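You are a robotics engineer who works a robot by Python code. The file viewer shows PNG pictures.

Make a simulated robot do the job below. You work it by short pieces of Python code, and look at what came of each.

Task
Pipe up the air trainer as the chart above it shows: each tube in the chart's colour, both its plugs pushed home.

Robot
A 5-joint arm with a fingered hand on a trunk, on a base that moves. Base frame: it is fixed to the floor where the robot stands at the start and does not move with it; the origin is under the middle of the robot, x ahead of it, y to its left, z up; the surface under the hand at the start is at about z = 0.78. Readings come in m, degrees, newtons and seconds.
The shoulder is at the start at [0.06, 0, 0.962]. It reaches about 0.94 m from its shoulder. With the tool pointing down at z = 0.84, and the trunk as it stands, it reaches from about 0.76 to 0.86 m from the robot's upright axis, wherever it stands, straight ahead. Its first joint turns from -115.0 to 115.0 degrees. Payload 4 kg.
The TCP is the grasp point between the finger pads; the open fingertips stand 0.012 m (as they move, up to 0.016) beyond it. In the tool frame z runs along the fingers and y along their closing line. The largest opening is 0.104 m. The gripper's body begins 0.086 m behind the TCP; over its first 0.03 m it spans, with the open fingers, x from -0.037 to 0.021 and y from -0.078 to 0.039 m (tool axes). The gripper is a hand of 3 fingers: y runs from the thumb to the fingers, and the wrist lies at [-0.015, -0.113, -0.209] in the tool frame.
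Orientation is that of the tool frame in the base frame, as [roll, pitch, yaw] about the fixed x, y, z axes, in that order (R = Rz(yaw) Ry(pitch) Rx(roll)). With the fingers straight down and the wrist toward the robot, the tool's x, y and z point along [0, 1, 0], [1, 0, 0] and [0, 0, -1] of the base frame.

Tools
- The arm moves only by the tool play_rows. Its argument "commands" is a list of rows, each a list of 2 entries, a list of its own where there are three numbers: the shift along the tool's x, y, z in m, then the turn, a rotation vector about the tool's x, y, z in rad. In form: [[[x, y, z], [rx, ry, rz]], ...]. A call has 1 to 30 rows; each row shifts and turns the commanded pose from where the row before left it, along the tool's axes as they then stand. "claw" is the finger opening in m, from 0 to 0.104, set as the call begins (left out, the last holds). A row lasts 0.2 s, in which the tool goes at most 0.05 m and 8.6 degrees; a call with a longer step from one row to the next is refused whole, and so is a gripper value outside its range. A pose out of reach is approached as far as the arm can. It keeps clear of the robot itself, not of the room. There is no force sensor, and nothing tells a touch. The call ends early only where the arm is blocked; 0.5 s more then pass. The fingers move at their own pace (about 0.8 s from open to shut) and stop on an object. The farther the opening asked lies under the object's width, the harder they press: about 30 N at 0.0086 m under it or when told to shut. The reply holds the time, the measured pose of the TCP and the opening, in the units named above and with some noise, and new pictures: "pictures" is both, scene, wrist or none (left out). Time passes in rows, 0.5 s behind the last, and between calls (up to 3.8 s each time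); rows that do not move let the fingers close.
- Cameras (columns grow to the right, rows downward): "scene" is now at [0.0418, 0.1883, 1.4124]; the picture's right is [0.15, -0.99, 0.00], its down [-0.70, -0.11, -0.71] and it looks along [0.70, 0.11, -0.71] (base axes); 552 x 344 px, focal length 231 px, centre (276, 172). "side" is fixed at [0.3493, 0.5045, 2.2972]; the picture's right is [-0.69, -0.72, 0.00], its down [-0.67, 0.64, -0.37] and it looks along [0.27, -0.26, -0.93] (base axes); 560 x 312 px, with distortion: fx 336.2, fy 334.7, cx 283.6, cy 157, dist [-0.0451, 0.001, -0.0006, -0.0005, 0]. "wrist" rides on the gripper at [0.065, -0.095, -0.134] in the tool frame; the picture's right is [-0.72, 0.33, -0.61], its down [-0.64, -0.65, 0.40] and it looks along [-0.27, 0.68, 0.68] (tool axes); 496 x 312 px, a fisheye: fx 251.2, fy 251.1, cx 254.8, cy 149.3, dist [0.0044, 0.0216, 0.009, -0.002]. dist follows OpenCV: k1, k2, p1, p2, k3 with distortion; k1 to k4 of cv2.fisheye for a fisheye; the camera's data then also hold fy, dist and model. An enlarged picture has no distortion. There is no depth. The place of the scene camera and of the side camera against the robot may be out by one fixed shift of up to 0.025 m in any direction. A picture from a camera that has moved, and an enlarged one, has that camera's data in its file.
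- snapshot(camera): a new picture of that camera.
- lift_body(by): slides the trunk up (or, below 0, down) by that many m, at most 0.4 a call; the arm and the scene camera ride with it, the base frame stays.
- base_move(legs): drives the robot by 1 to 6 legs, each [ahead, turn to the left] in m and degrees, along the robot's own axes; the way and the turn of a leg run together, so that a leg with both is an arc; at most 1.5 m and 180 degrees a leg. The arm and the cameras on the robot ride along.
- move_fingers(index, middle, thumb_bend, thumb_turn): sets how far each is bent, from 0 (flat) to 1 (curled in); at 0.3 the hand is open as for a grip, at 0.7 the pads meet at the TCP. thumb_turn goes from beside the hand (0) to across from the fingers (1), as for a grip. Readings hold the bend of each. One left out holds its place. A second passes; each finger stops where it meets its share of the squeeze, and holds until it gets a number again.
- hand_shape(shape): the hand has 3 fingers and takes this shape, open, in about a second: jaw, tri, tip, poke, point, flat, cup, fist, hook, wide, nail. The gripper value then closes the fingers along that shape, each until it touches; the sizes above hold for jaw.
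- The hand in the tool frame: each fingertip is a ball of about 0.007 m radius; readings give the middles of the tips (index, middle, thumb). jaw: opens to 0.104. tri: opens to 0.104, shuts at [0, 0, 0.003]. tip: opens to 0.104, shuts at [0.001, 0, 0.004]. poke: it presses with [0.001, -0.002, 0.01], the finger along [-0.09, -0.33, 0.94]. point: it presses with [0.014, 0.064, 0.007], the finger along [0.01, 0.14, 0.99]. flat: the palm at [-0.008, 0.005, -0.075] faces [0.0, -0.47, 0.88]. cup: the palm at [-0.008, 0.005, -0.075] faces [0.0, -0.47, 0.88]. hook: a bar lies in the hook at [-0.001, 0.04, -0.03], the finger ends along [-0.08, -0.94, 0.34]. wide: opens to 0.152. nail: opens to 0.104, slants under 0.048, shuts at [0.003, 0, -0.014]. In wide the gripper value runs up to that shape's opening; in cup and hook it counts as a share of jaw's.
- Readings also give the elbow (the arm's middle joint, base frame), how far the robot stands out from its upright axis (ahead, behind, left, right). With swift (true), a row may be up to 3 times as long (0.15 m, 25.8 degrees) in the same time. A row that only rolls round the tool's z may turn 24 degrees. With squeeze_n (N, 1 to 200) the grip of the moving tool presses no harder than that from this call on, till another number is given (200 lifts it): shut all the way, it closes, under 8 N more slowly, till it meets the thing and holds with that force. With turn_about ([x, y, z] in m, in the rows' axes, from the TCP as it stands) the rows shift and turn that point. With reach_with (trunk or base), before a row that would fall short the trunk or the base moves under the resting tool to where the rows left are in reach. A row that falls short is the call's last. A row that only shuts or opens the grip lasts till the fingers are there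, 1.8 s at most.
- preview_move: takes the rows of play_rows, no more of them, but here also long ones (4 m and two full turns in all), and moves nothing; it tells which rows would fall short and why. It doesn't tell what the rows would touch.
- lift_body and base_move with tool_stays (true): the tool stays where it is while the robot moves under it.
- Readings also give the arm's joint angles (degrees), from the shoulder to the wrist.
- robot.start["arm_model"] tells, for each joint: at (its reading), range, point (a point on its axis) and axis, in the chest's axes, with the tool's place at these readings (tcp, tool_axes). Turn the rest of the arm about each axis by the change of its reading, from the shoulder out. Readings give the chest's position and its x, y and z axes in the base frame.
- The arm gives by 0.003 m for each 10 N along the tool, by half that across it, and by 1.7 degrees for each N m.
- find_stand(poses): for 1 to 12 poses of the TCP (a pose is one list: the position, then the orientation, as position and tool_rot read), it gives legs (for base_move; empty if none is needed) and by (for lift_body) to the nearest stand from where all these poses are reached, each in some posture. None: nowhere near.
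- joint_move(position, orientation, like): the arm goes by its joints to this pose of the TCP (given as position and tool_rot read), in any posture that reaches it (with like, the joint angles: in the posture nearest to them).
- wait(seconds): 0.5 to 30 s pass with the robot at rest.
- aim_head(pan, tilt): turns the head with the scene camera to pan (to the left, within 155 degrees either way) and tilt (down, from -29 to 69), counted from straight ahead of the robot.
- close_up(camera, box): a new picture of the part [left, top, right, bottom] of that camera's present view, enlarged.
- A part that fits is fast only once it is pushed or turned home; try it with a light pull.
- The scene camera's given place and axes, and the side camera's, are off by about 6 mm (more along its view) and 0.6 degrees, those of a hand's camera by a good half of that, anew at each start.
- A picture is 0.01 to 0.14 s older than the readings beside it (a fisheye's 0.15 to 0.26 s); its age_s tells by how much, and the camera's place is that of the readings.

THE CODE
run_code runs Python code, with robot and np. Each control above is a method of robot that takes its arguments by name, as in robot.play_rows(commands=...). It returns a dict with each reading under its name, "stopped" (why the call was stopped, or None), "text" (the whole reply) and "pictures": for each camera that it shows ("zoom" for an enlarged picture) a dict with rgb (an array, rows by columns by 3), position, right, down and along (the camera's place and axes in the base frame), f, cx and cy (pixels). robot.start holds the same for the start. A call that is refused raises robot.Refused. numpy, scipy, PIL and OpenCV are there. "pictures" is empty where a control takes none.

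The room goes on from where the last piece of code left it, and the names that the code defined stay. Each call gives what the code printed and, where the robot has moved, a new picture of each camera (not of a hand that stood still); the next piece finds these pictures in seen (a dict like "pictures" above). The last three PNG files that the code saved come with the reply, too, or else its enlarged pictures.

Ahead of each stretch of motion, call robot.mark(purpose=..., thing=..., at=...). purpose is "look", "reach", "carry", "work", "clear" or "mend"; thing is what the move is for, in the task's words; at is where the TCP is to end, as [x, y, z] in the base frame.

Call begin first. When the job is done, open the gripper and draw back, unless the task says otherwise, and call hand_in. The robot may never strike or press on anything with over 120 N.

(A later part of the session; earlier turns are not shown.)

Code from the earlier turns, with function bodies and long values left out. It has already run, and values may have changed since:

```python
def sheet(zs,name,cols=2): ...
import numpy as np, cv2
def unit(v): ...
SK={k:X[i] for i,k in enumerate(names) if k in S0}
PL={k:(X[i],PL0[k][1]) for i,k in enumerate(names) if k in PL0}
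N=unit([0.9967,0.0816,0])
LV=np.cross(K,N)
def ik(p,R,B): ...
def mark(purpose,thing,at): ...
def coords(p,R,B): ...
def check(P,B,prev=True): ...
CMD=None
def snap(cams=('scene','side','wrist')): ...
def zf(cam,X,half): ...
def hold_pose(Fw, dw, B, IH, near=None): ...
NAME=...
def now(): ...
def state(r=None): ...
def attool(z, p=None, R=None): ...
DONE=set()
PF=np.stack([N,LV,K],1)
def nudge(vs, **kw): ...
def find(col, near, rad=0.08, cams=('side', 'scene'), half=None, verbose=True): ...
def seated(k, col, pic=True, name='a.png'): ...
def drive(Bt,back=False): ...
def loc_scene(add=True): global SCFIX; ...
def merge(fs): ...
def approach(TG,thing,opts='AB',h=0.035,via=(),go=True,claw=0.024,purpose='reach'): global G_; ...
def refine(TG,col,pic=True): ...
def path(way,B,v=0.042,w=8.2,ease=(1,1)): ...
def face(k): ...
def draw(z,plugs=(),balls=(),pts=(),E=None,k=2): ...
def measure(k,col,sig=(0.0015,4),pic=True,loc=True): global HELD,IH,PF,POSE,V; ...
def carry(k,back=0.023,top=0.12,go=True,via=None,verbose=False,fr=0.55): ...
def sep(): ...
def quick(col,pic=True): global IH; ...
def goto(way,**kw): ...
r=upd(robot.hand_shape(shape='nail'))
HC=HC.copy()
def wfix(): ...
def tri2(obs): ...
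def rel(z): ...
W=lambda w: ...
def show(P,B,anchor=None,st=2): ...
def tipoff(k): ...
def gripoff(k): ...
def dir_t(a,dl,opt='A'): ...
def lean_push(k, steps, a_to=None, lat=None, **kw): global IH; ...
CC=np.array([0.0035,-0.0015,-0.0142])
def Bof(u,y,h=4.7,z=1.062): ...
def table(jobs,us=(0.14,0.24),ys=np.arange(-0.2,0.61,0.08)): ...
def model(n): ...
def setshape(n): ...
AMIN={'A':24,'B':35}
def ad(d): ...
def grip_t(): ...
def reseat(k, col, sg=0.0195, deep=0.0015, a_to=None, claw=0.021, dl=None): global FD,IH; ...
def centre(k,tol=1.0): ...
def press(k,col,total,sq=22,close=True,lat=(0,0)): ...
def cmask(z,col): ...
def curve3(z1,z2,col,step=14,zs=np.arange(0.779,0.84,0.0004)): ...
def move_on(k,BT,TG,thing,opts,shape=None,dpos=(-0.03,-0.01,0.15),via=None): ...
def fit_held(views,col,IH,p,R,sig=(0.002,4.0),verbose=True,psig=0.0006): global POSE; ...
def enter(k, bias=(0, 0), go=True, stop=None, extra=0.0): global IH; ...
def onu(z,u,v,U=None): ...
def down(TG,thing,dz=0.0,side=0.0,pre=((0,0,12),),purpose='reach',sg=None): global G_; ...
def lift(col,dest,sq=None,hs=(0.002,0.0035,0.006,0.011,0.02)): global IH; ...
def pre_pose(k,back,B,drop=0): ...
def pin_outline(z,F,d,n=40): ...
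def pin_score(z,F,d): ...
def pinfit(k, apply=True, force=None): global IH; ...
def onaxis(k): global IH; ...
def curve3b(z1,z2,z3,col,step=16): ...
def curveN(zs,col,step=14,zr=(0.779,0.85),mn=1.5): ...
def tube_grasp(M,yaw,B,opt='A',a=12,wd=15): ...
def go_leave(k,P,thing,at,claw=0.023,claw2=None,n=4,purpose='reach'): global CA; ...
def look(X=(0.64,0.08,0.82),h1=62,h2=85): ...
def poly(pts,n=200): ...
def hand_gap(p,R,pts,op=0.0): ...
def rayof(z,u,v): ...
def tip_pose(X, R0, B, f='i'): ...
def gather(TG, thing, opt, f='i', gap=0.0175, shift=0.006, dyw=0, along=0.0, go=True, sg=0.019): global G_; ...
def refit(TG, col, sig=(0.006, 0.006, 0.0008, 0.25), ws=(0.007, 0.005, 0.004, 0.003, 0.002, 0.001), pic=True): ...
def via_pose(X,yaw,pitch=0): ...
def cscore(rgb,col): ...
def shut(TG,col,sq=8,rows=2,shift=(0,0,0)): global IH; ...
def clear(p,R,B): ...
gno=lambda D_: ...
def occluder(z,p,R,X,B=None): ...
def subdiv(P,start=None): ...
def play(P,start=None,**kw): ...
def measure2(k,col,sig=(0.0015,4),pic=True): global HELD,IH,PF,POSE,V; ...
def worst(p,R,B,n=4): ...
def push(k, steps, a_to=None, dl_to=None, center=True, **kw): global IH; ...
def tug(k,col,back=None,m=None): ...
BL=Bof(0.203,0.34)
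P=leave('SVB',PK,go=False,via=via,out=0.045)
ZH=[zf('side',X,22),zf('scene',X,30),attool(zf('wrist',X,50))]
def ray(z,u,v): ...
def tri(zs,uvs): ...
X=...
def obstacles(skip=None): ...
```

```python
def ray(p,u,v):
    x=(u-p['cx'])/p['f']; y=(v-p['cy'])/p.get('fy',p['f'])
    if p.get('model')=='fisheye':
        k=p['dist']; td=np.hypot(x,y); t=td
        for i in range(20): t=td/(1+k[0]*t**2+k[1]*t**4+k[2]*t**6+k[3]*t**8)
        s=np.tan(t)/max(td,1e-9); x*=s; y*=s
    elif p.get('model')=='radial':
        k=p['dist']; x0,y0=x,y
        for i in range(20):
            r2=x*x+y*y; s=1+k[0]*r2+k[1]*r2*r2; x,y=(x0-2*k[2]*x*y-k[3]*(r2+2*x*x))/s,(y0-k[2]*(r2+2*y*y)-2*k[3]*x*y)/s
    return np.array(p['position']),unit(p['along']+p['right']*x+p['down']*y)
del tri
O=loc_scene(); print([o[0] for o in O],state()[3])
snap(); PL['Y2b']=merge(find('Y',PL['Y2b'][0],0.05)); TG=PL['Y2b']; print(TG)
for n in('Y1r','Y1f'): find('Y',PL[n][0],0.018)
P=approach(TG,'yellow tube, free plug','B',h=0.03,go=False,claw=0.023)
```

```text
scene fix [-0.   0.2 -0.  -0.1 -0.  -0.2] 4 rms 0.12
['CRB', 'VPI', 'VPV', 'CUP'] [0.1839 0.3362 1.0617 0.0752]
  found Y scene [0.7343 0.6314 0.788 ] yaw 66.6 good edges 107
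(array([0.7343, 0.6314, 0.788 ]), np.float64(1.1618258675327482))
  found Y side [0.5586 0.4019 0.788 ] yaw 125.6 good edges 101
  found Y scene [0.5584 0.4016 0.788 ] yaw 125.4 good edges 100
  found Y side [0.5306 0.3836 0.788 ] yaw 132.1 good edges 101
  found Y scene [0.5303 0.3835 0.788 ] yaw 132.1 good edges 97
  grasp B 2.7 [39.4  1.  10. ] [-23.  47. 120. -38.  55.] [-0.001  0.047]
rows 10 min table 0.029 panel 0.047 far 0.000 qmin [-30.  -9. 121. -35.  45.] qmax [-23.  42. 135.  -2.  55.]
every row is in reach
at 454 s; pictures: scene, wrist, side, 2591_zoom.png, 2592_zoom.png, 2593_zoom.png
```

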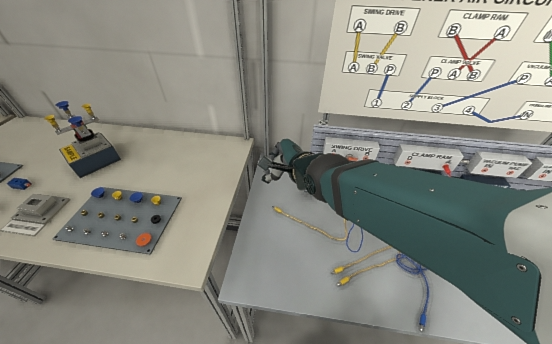

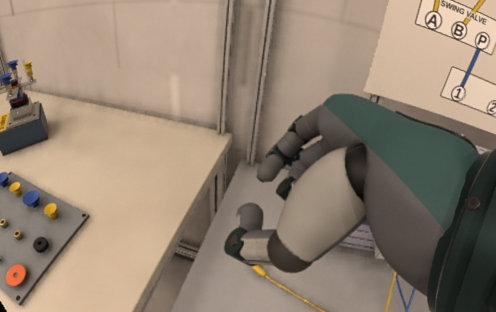

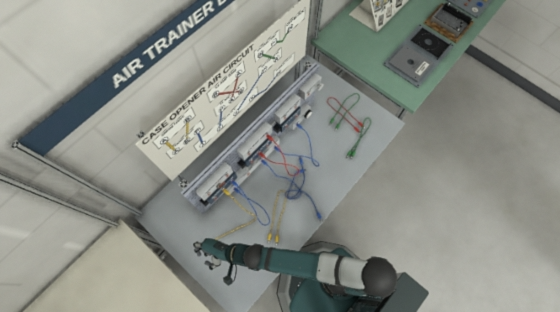

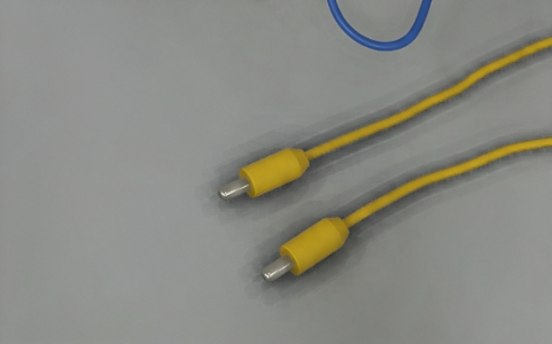

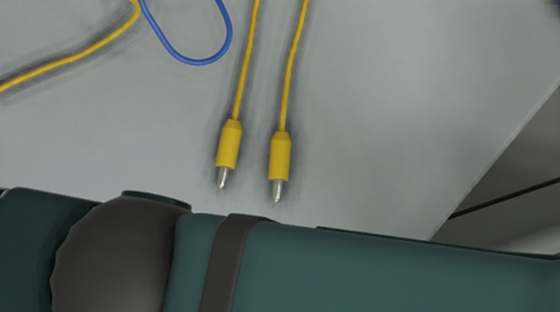

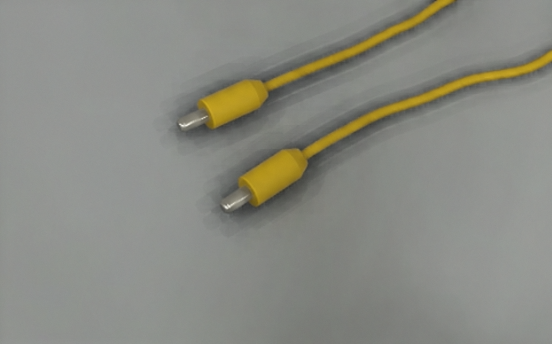

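```python
P=approach(TG,'yellow tube, free plug','B',h=0.03,claw=0.023)
TG=refine(TG,'Y')
```

```text
grasp B 2.7 [39.4  1.  10. ] [-23.  47. 120. -38.  55.] [-0.001  0.047]
rows 10 min table 0.029 panel 0.047 far 0.000 qmin [-30.  -9. 121. -35.  45.] qmax [-23.  42. 135.  -2.  55.]
every row is in reach
  t 457.5 p [0.7347 0.6344 0.8054] q [-23.  42. 121. -34.  55.] sep 37.8 give mm [ 0.2 -0.7  0.2]
  refine mm [-0.4 -0.1 -0.2] deg 0.8 edges 42 res 0.51
at 458 s; pictures: scene, wrist, side, a.png
```

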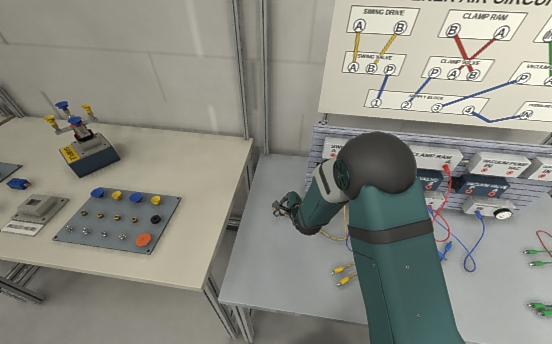

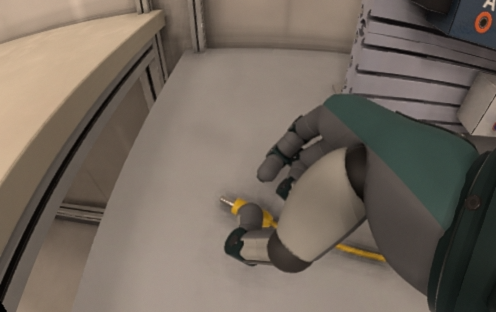

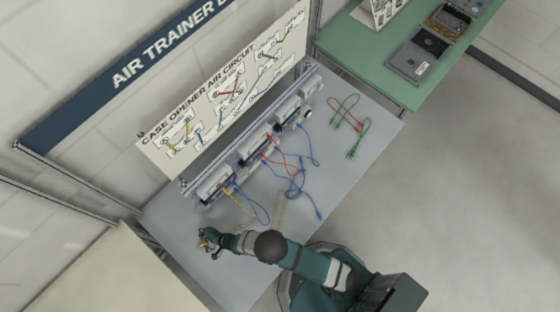

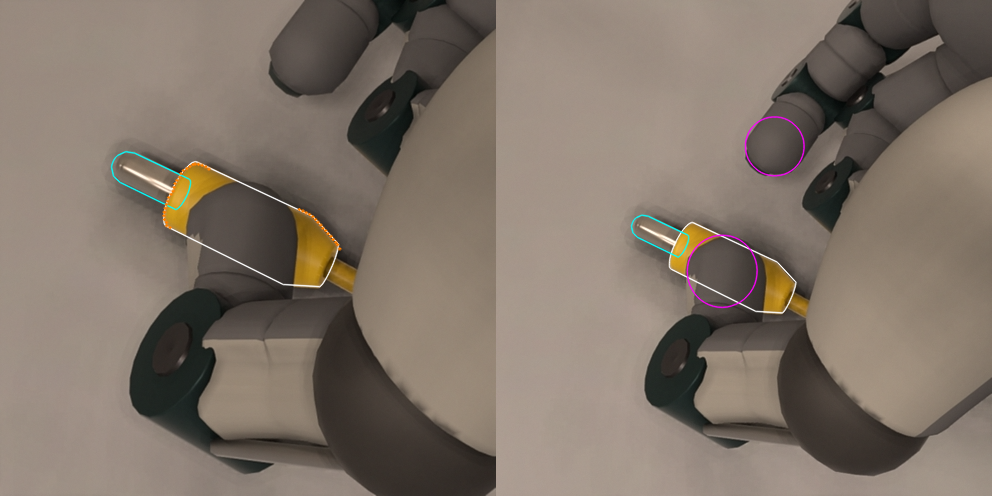

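```python
down(TG,'yellow tube, free plug',dz=-0.0005,sg=0.018)
TG=refit(TG,'Y',sig=(0.002,0.002,0.0008,0.05),ws=(0.004,0.003,0.002,0.001))
```

```text
rows 4 min table -0.002 panel 0.046 far 0.000 qmin [-23.  43. 119. -38.  54.] qmax [-23.  47. 121. -35.  55.]
every row is in reach
  t 458.7 p [0.735  0.6344 0.7758] q [-23.  47. 119. -37.  54.] sep 38.1 give mm [ 0.8 -0.6  1.3]
  refit mm [-0.2  0.3 -0.5] yaw 67.5 edges 95 res 0.77 tips in plug frame [[-0.8, -20.4, -0.5], [-6.7, 17.1, 2.8]]
at 459 s; pictures: scene, wrist, side, a.png
```

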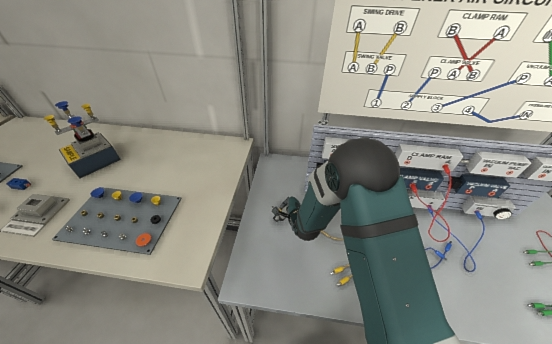

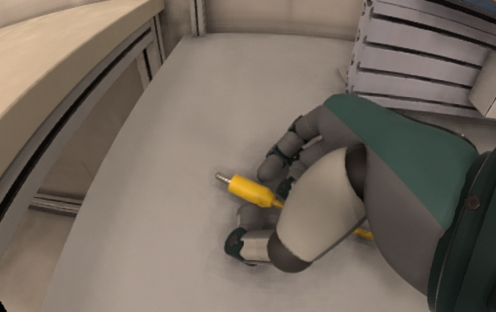

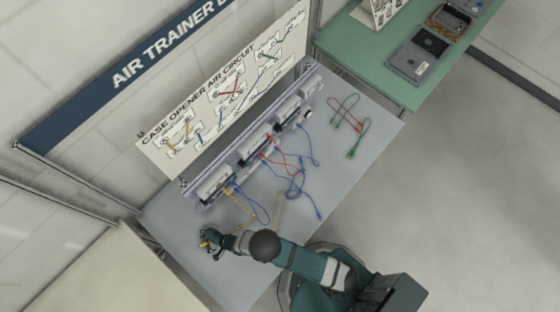

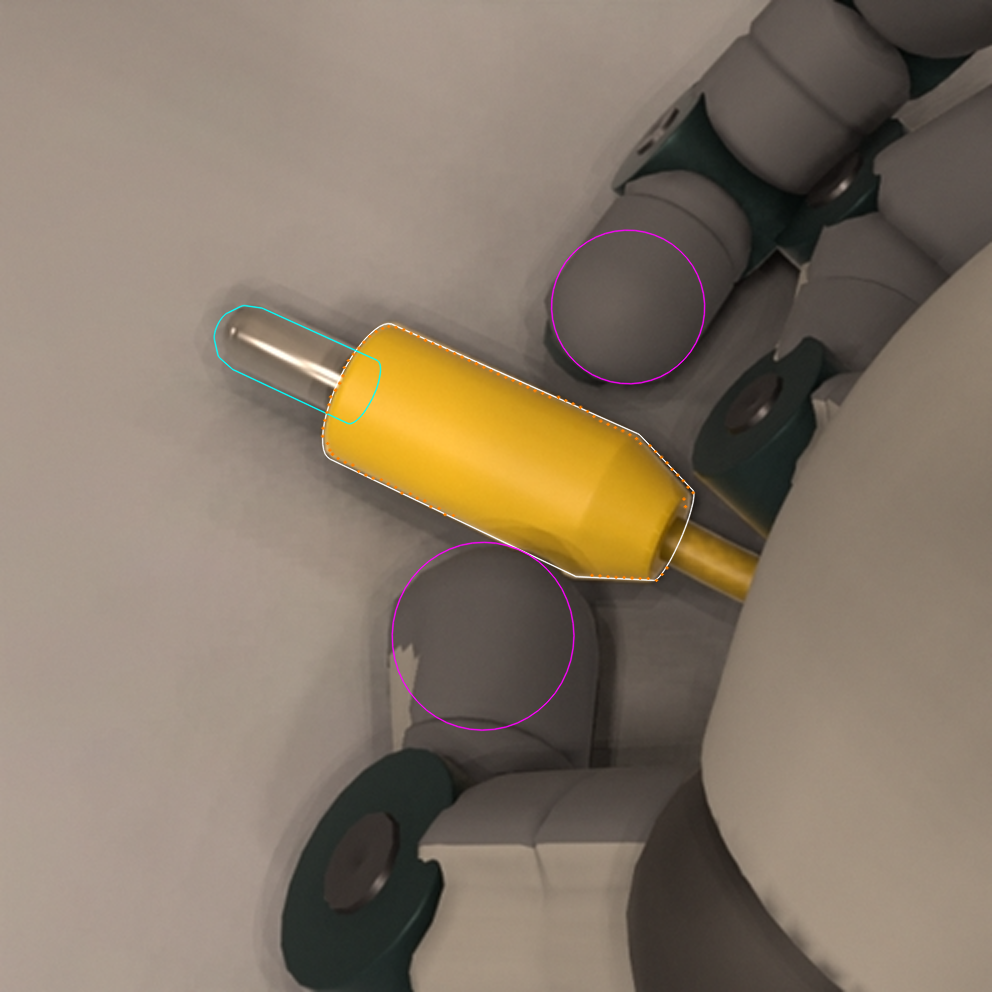

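```python
shut(TG,'Y',sq=12,shift=(0.4,1.2,0))
if sep()>19: lift('Y','SDB',sq=16)
```

```text
t 459.6 p [0.7336 0.6352 0.7754] q [-23.  47. 119. -37.  54.] sep 26.8 give mm [ 0.5 -0.5  0.9]
  sep 26.8 [[0.0026, 0.011, -0.0135], [0.0015, -0.0157, -0.0148]]
  fit: moved mm [ 0.8  0.3 -0.5] turned 1.2 pose [-0.1  0.   0.8] edges [('wrist', 88, 4, 0.77), ('side', 85, 8, 0.44), ('scene', 13, 8, 0.4)] tip sd [0.3 0.2 0.7]
  a 38.1 delta 8.5 sg 19.2 off [ 0.2  0.3 -0.4]
  t 461.0 p [0.7328 0.6353 0.7958] q [-23.  44. 121. -35.  54.] sep 23.1 give mm [-0.3 -0.4  1.3]
  fit: moved mm [-0.7  0.5  1.5] turned 7.5 pose [ 0.6 -0.7  1.1] edges [('wrist', 86, 2, 0.52), ('side', 80, 5, 0.54), ('scene', 11, 0, 0.11)] tip sd [0.3 0.2 0.6]
  a 41.3 delta 1.8 sg 19.4 off [-1.3 -0.   1.5]
at 461 s; pictures: scene, wrist, side, a.png, b.png
```

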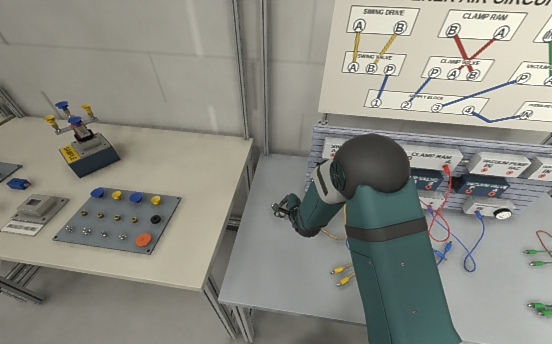

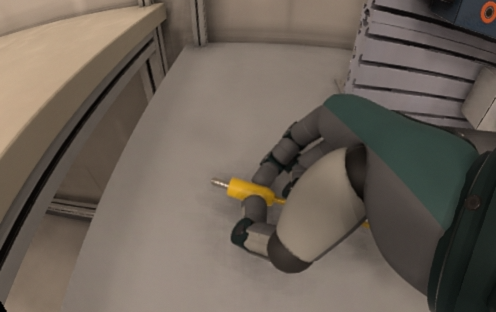

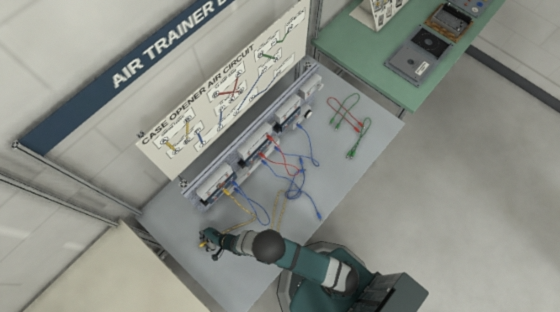

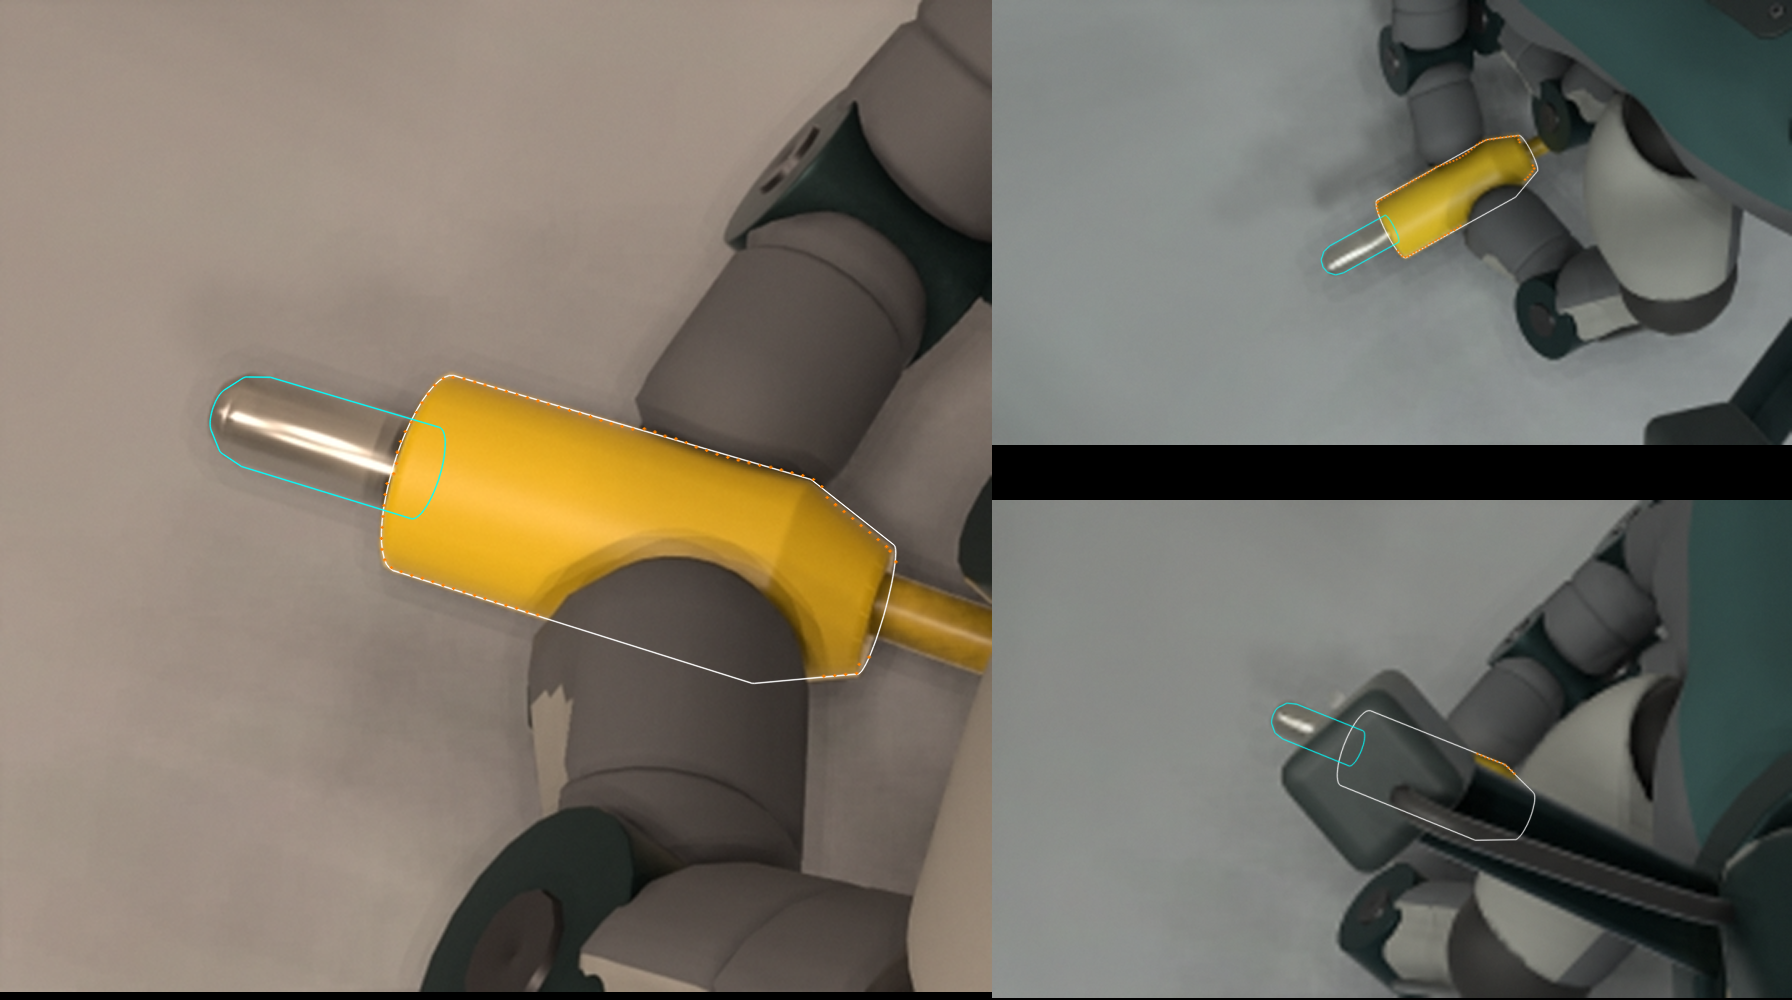

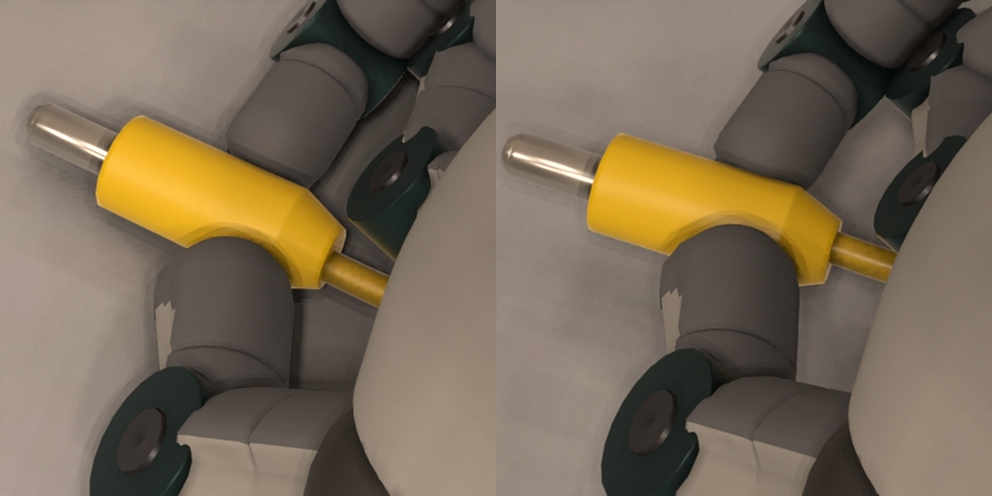

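```python
p,R,q,B=state(); AMIN['B']=24
way=[coords(p,R,B),via_pose([0.735,0.575,0.915],48,8),via_pose([0.745,0.46,1.01],22,5),pre_pose('SDB',0.026,B,0)]
P=path(way,B); ok=check(P,B); show(P,B,anchor=np.array([0.65,0.42,0.86]))
if ok:
    mark('carry','plug to socket '+NAME['SDB'],P[-1][0]); play(P,start=CMD); wfix(); measure('SDB','Y',sig=(0.002,7))
```

```text
rows 12 min table 0.029 panel 0.025 far 0.000 qmin [-23.   6. 121. -34.  58.] qmax [  3.  42. 129.  19. 112.]
every row is in reach
[0.734 0.633 0.807] [-23.  42. 122. -34.  58.] [0.029 0.046] head 73 pitch -1 len 0.215 dir 68/-11
[0.735 0.617 0.852] [-21.  34. 125. -28.  72.] [0.065 0.031] head 62 pitch 5 len 0.195 dir 67/0
[0.739 0.584 0.905] [-18.  24. 128. -18.  86.] [0.111 0.029] head 48 pitch 8 len 0.175 dir 62/18
[0.744 0.528 0.965] [-13.  13. 129.  -5.  96.] [0.165 0.043] head 34 pitch 7 len 0.167 dir 49/42
[0.753 0.458 1.004] [ -5.   7. 127.   8. 104.] [0.202 0.046] head 20 pitch 5 len 0.177 dir 17/59
[0.773 0.394 1.019] [  1.   7. 122.  17. 111.] [0.216 0.032] head 7 pitch 1 len 0.202 dir -18/56
[0.779 0.38  1.02 ] [  3.   8. 121.  19. 112.] [0.217 0.03 ] head 5 pitch 0 len 0.208 dir -23/55
  t 463.9 p [0.7791 0.3814 1.0209] q [  3.   8. 121.  18. 112.] sep 22.1 give mm [0.5 1.1 0.5]
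  localize [('SDA', 0.7), ('SDB', 0.7), ('CRB', 0.7), ('SVA', 0.7), ('CVP', 0.7), ('S2', 0.7)] shift mm [ 0.6 -1.6  2.1] deg [-0.03 -0.04 -0.03] res [ 0.3 -0.1 -0.6  0.1  0.5 -0.4  0.   0.1 -0.2  0.8  0.  -0.4]
  fit: moved mm [ 0.8 -0.   1.7] turned 14.6 pose [-0.  -0.3 -0.1] edges [('wrist', 71, 5, 0.77), ('side', 53, 9, 0.54), ('scene', 39, 4, 0.64)] tip sd [0.3 0.2 1.3]
  a 27.7 delta 6.5 sg 20.1 off [-1.7  0.4  3.1]
  tip off [-9.4 -7.4  6. ] face off [-23.9  -4.2   4.2] dir deg [-12.2   7.2]
at 464 s; pictures: scene, wrist, side, a.png
```

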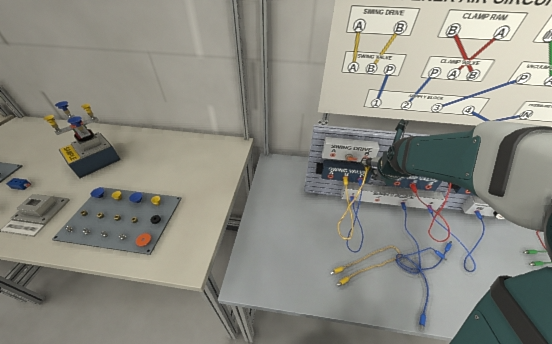

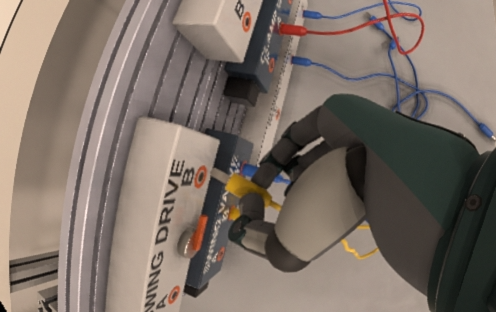

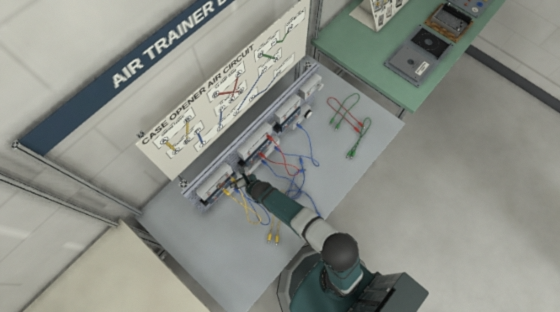

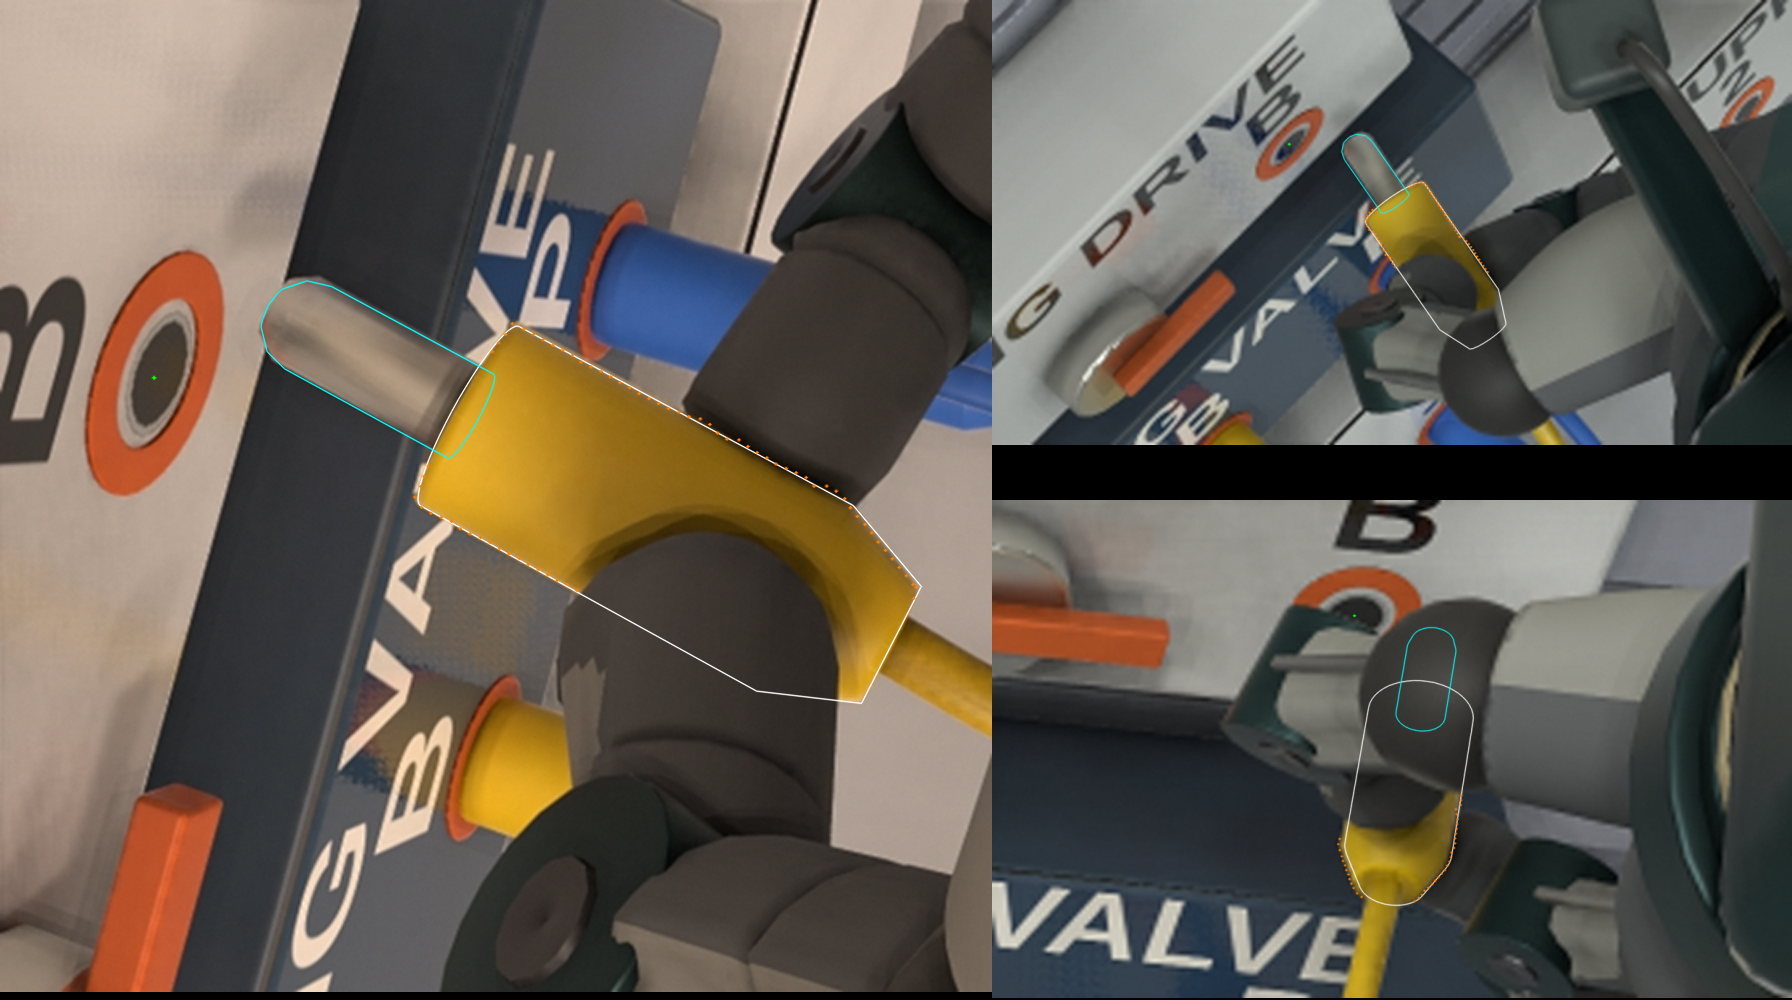

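```python
enter('SDB',stop=-0.002)
wfix(); measure('SDB','Y',sig=(0.0015,4))
```

```text
rows 2 min table 0.224 panel 0.025 far 0.000 qmin [  4.  11. 112.  30.  98.] qmax [  4.  11. 113.  30.  98.]
every row is in reach
  t 465.6 p [0.7819 0.3803 1.0181] q [  4.  11. 112.  31.  98.] sep 23.2 give mm [-1.1  0.7 -1.7]
  localize [('SDA', 0.7), ('SDB', 0.7), ('SVA', 0.7), ('CVP', 0.7), ('CVB', 2.0)] shift mm [-0.1 -1.6  1.1] deg [ 0.04 -0.02 -0.05] res [-0.6  0.1  0.5 -0.1  0.1 -0.2 -0.2  0.4  0.  -1.3]
  fit: moved mm [-0.3  0.   0.4] turned 2.2 pose [0.2 0.1 0. ] edges [('wrist', 72, 4, 0.34), ('side', 43, 4, 0.52), ('scene', 39, 5, 0.38)] tip sd [0.3 0.2 1. ]
  a 25.8 delta 5.3 sg 19.2 off [-1.7 -0.2  3.5]
  tip off [-3.7 -0.6  0.1] face off [-18.7  -0.6  -0.4] dir deg [-0.2  2. ]
at 466 s; pictures: scene, wrist, side, a.png
```

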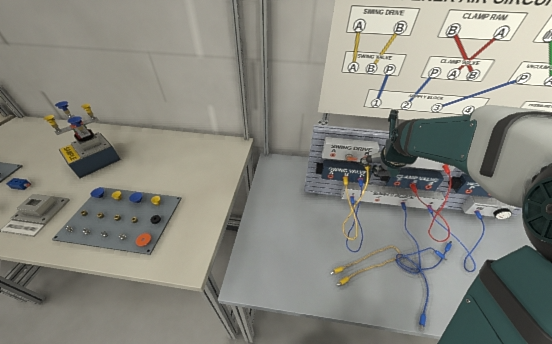

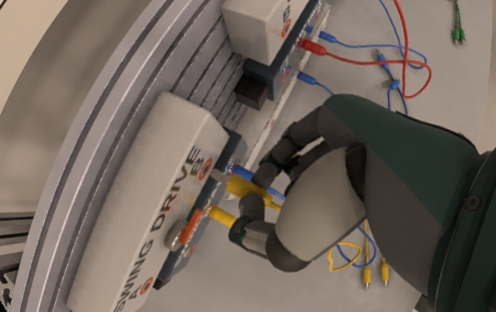

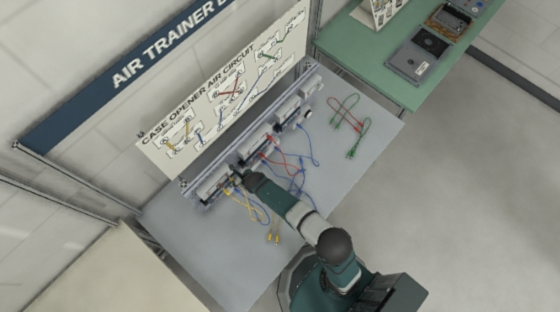

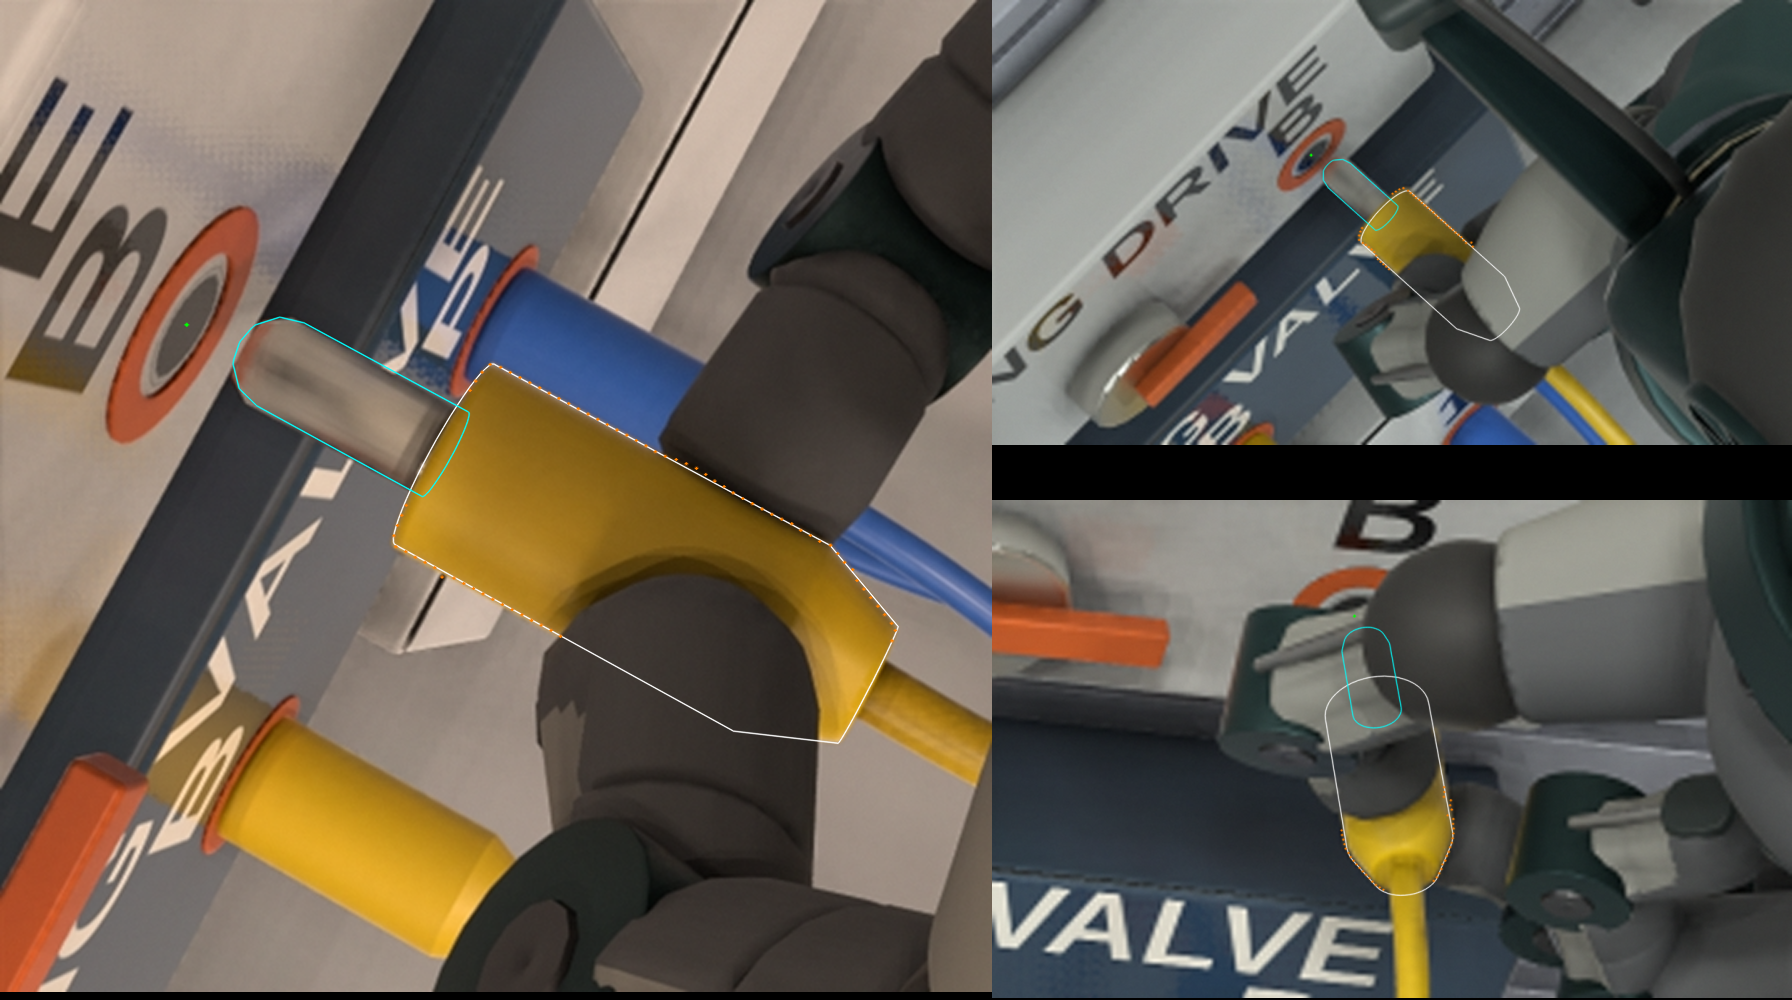

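```python
enter('SDB')
wfix(); measure('SDB','Y',sig=(0.0015,4))
```

```text
rows 3 min table 0.225 panel 0.019 far 0.000 qmin [  4.  12. 109.  34.  97.] qmax [  4.  13. 110.  34.  97.]
every row is in reach
  t 466.7 p [0.7904 0.3808 1.0191] q [  4.  13. 109.  34.  98.] sep 23.6 give mm [-0.   0.7 -1.1]
  localize [('SDA', 0.7), ('SDB', 0.7), ('SVA', 2.0), ('S2', 2.0)] shift mm [-0.2 -1.2  0.9] deg [ 0.    0.   -0.05] res [-0.1  0.   0.1 -0.1 -0.5  0.1  0.4 -0.2]
  fit: moved mm [-0.4  0.1  0.2] turned 1.1 pose [ 0.2 -0.   0.1] edges [('wrist', 72, 4, 0.5), ('side', 46, 9, 0.89), ('scene', 41, 4, 0.88)] tip sd [0.2 0.2 1. ]
  a 26.9 delta 4.9 sg 19.2 off [-1.8 -0.3  3.6]
  tip off [ 4.8 -0.  -1. ] face off [-10.2  -0.2  -0.8] dir deg [ 0.7 -0.8]
at 467 s; pictures: scene, wrist, side, a.png
```

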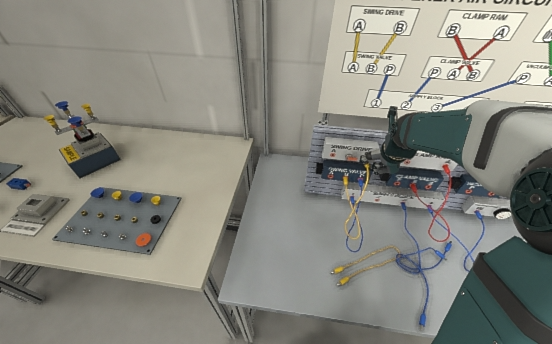

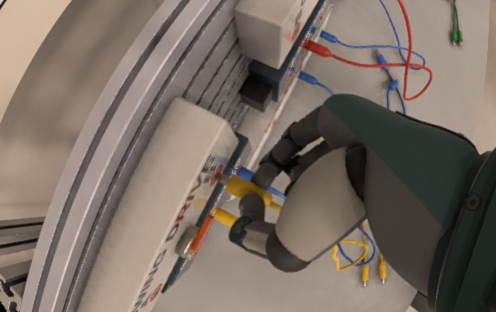

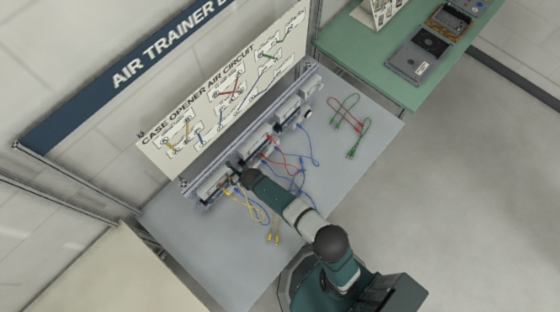

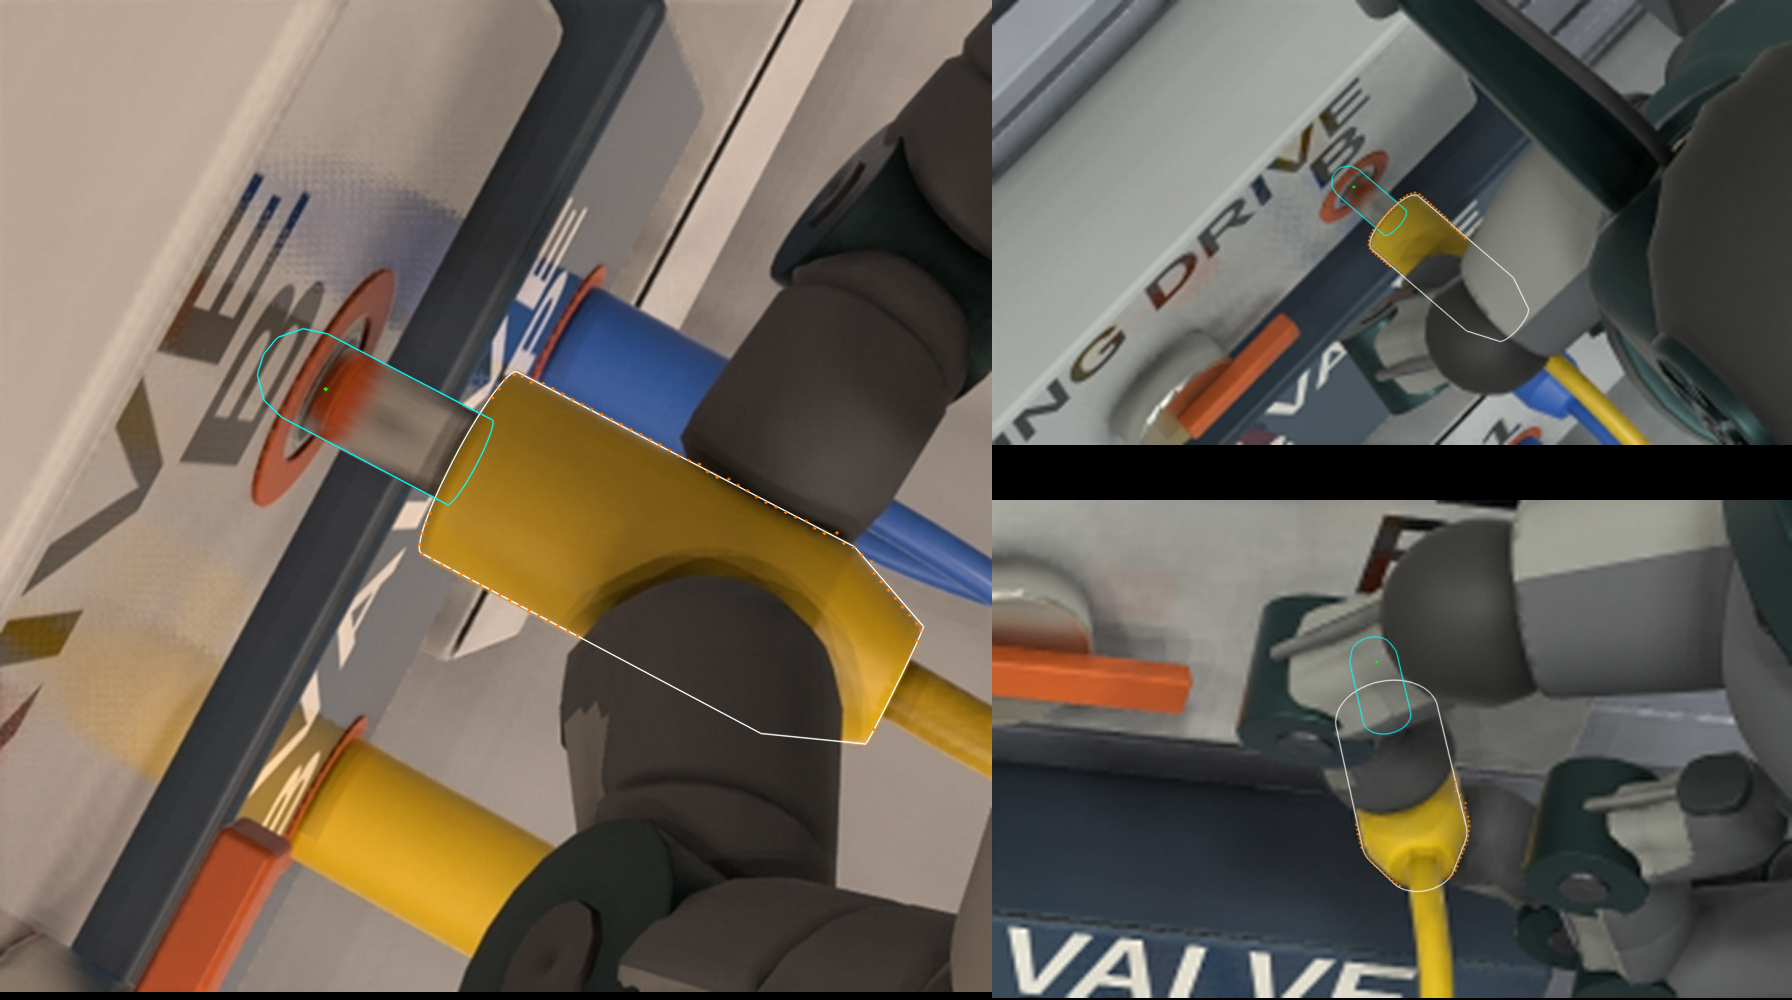

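```python
onaxis('SDB'); mark('work','plug into socket '+NAME['SDB'],state()[0]+N*0.011)
nudge([[2.5,0,0]]*3)
wfix(); measure('SDB','Y',sig=(0.0015,3),pic=False)
if face('SDB')[0]>-6.5 and sep()>19:
    nudge([[1.5,0,0],[3.2,0,0],[3.2,0,0],[3.2,0,0]],claw=0.0,squeeze_n=26)
    wfix(); measure('SDB','Y',sig=(0.0022,2))
```

```text
t 467.6 p [0.7949 0.3815 1.0182] q [  3.  14. 107.  35.  98.] sep 22.6 give mm [-2.9  1.  -2. ]
  localize [('SDA', 0.7), ('SDB', 2.0), ('CRB', 2.0), ('CVB', 2.0), ('S2', 2.0)] shift mm [ 0.7 -1.2  1.3] deg [-0.02 -0.02 -0.07] res [-0.2 -0.1  0.4  0.3  0.2 -0.4  0.1 -0.2 -0.2  0.1]
  fit: moved mm [-1.7  0.4 -0.4] turned 2.2 pose [-0.1 -0.3  0. ] edges [('wrist', 74, 2, 0.36), ('side', 32, 8, 0.38), ('scene', 42, 7, 0.72)] tip sd [0.2 0.2 0.9]
  a 23.8 delta 2.7 sg 18.2 off [-1.6 -0.3  3.6]
  tip off [ 8.4 -0.4 -0.1] face off [-6.6 -0.6 -0.8] dir deg [0.5 2.9]
at 468 s; pictures: scene, wrist, side, 2698_zoom.png, 2699_zoom.png, 2700_zoom.png
```

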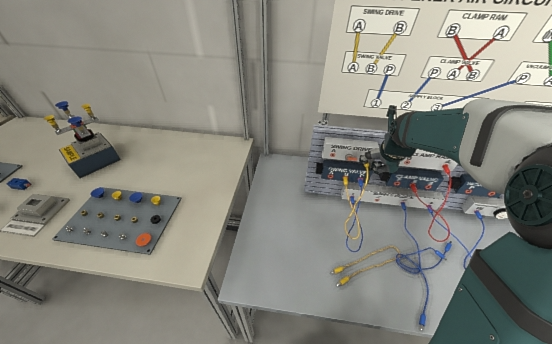

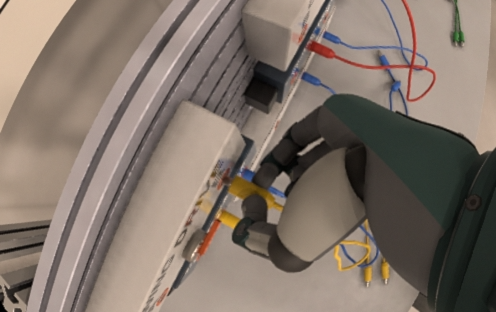

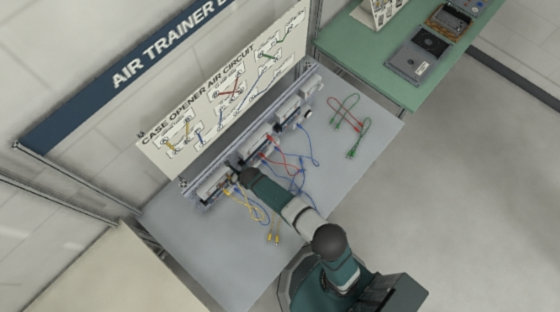

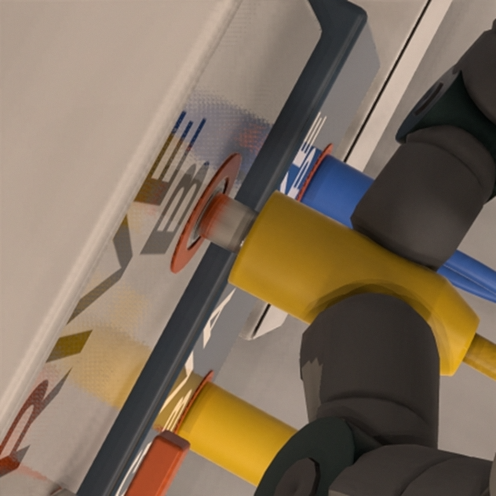

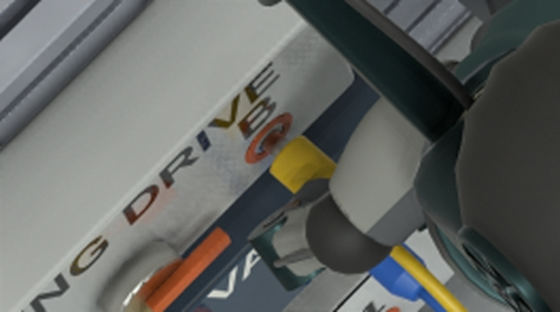

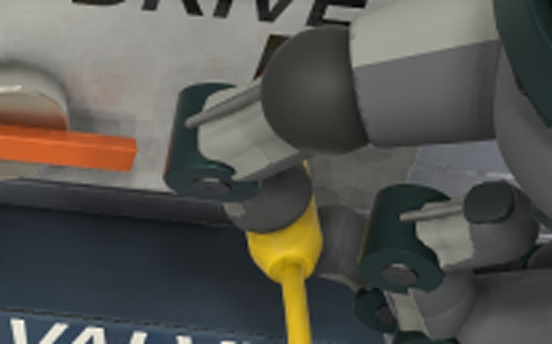

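```python
nudge([[1.5,0.2,0.6],[3.2,0.2,0.6],[3.3,0,0],[3.3,0,0]],claw=0.0,squeeze_n=26)
wfix(); measure('SDB','Y',sig=(0.0022,2))
```

```text
t 468.7 p [0.8028 0.3822 1.0187] q [  3.  16. 105.  36.  98.] sep 22.4 give mm [-6.3  0.5 -2.8]
  localize [('SDA', 2.0), ('SDB', 2.0)] shift mm [ 0.5 -1.   1.2] deg [ 0.03  0.   -0.01] res [-0.4  0.3  0.2 -0.6]
  fit: moved mm [-0.8  0.2 -0.9] turned 1.8 pose [ 0.1 -0.1  0.1] edges [('wrist', 68, 2, 0.64), ('side', 33, 9, 0.78), ('scene', 41, 4, 0.91)] tip sd [0.2 0.2 1. ]
  a 25.5 delta 2.5 sg 17.5 off [-1.5 -0.2  3.2]
  tip off [15.2  0.2 -0.2] face off [ 0.2 -0.2 -0.5] dir deg [1.6 1.4]
at 469 s; pictures: scene, wrist, side, a.png
```

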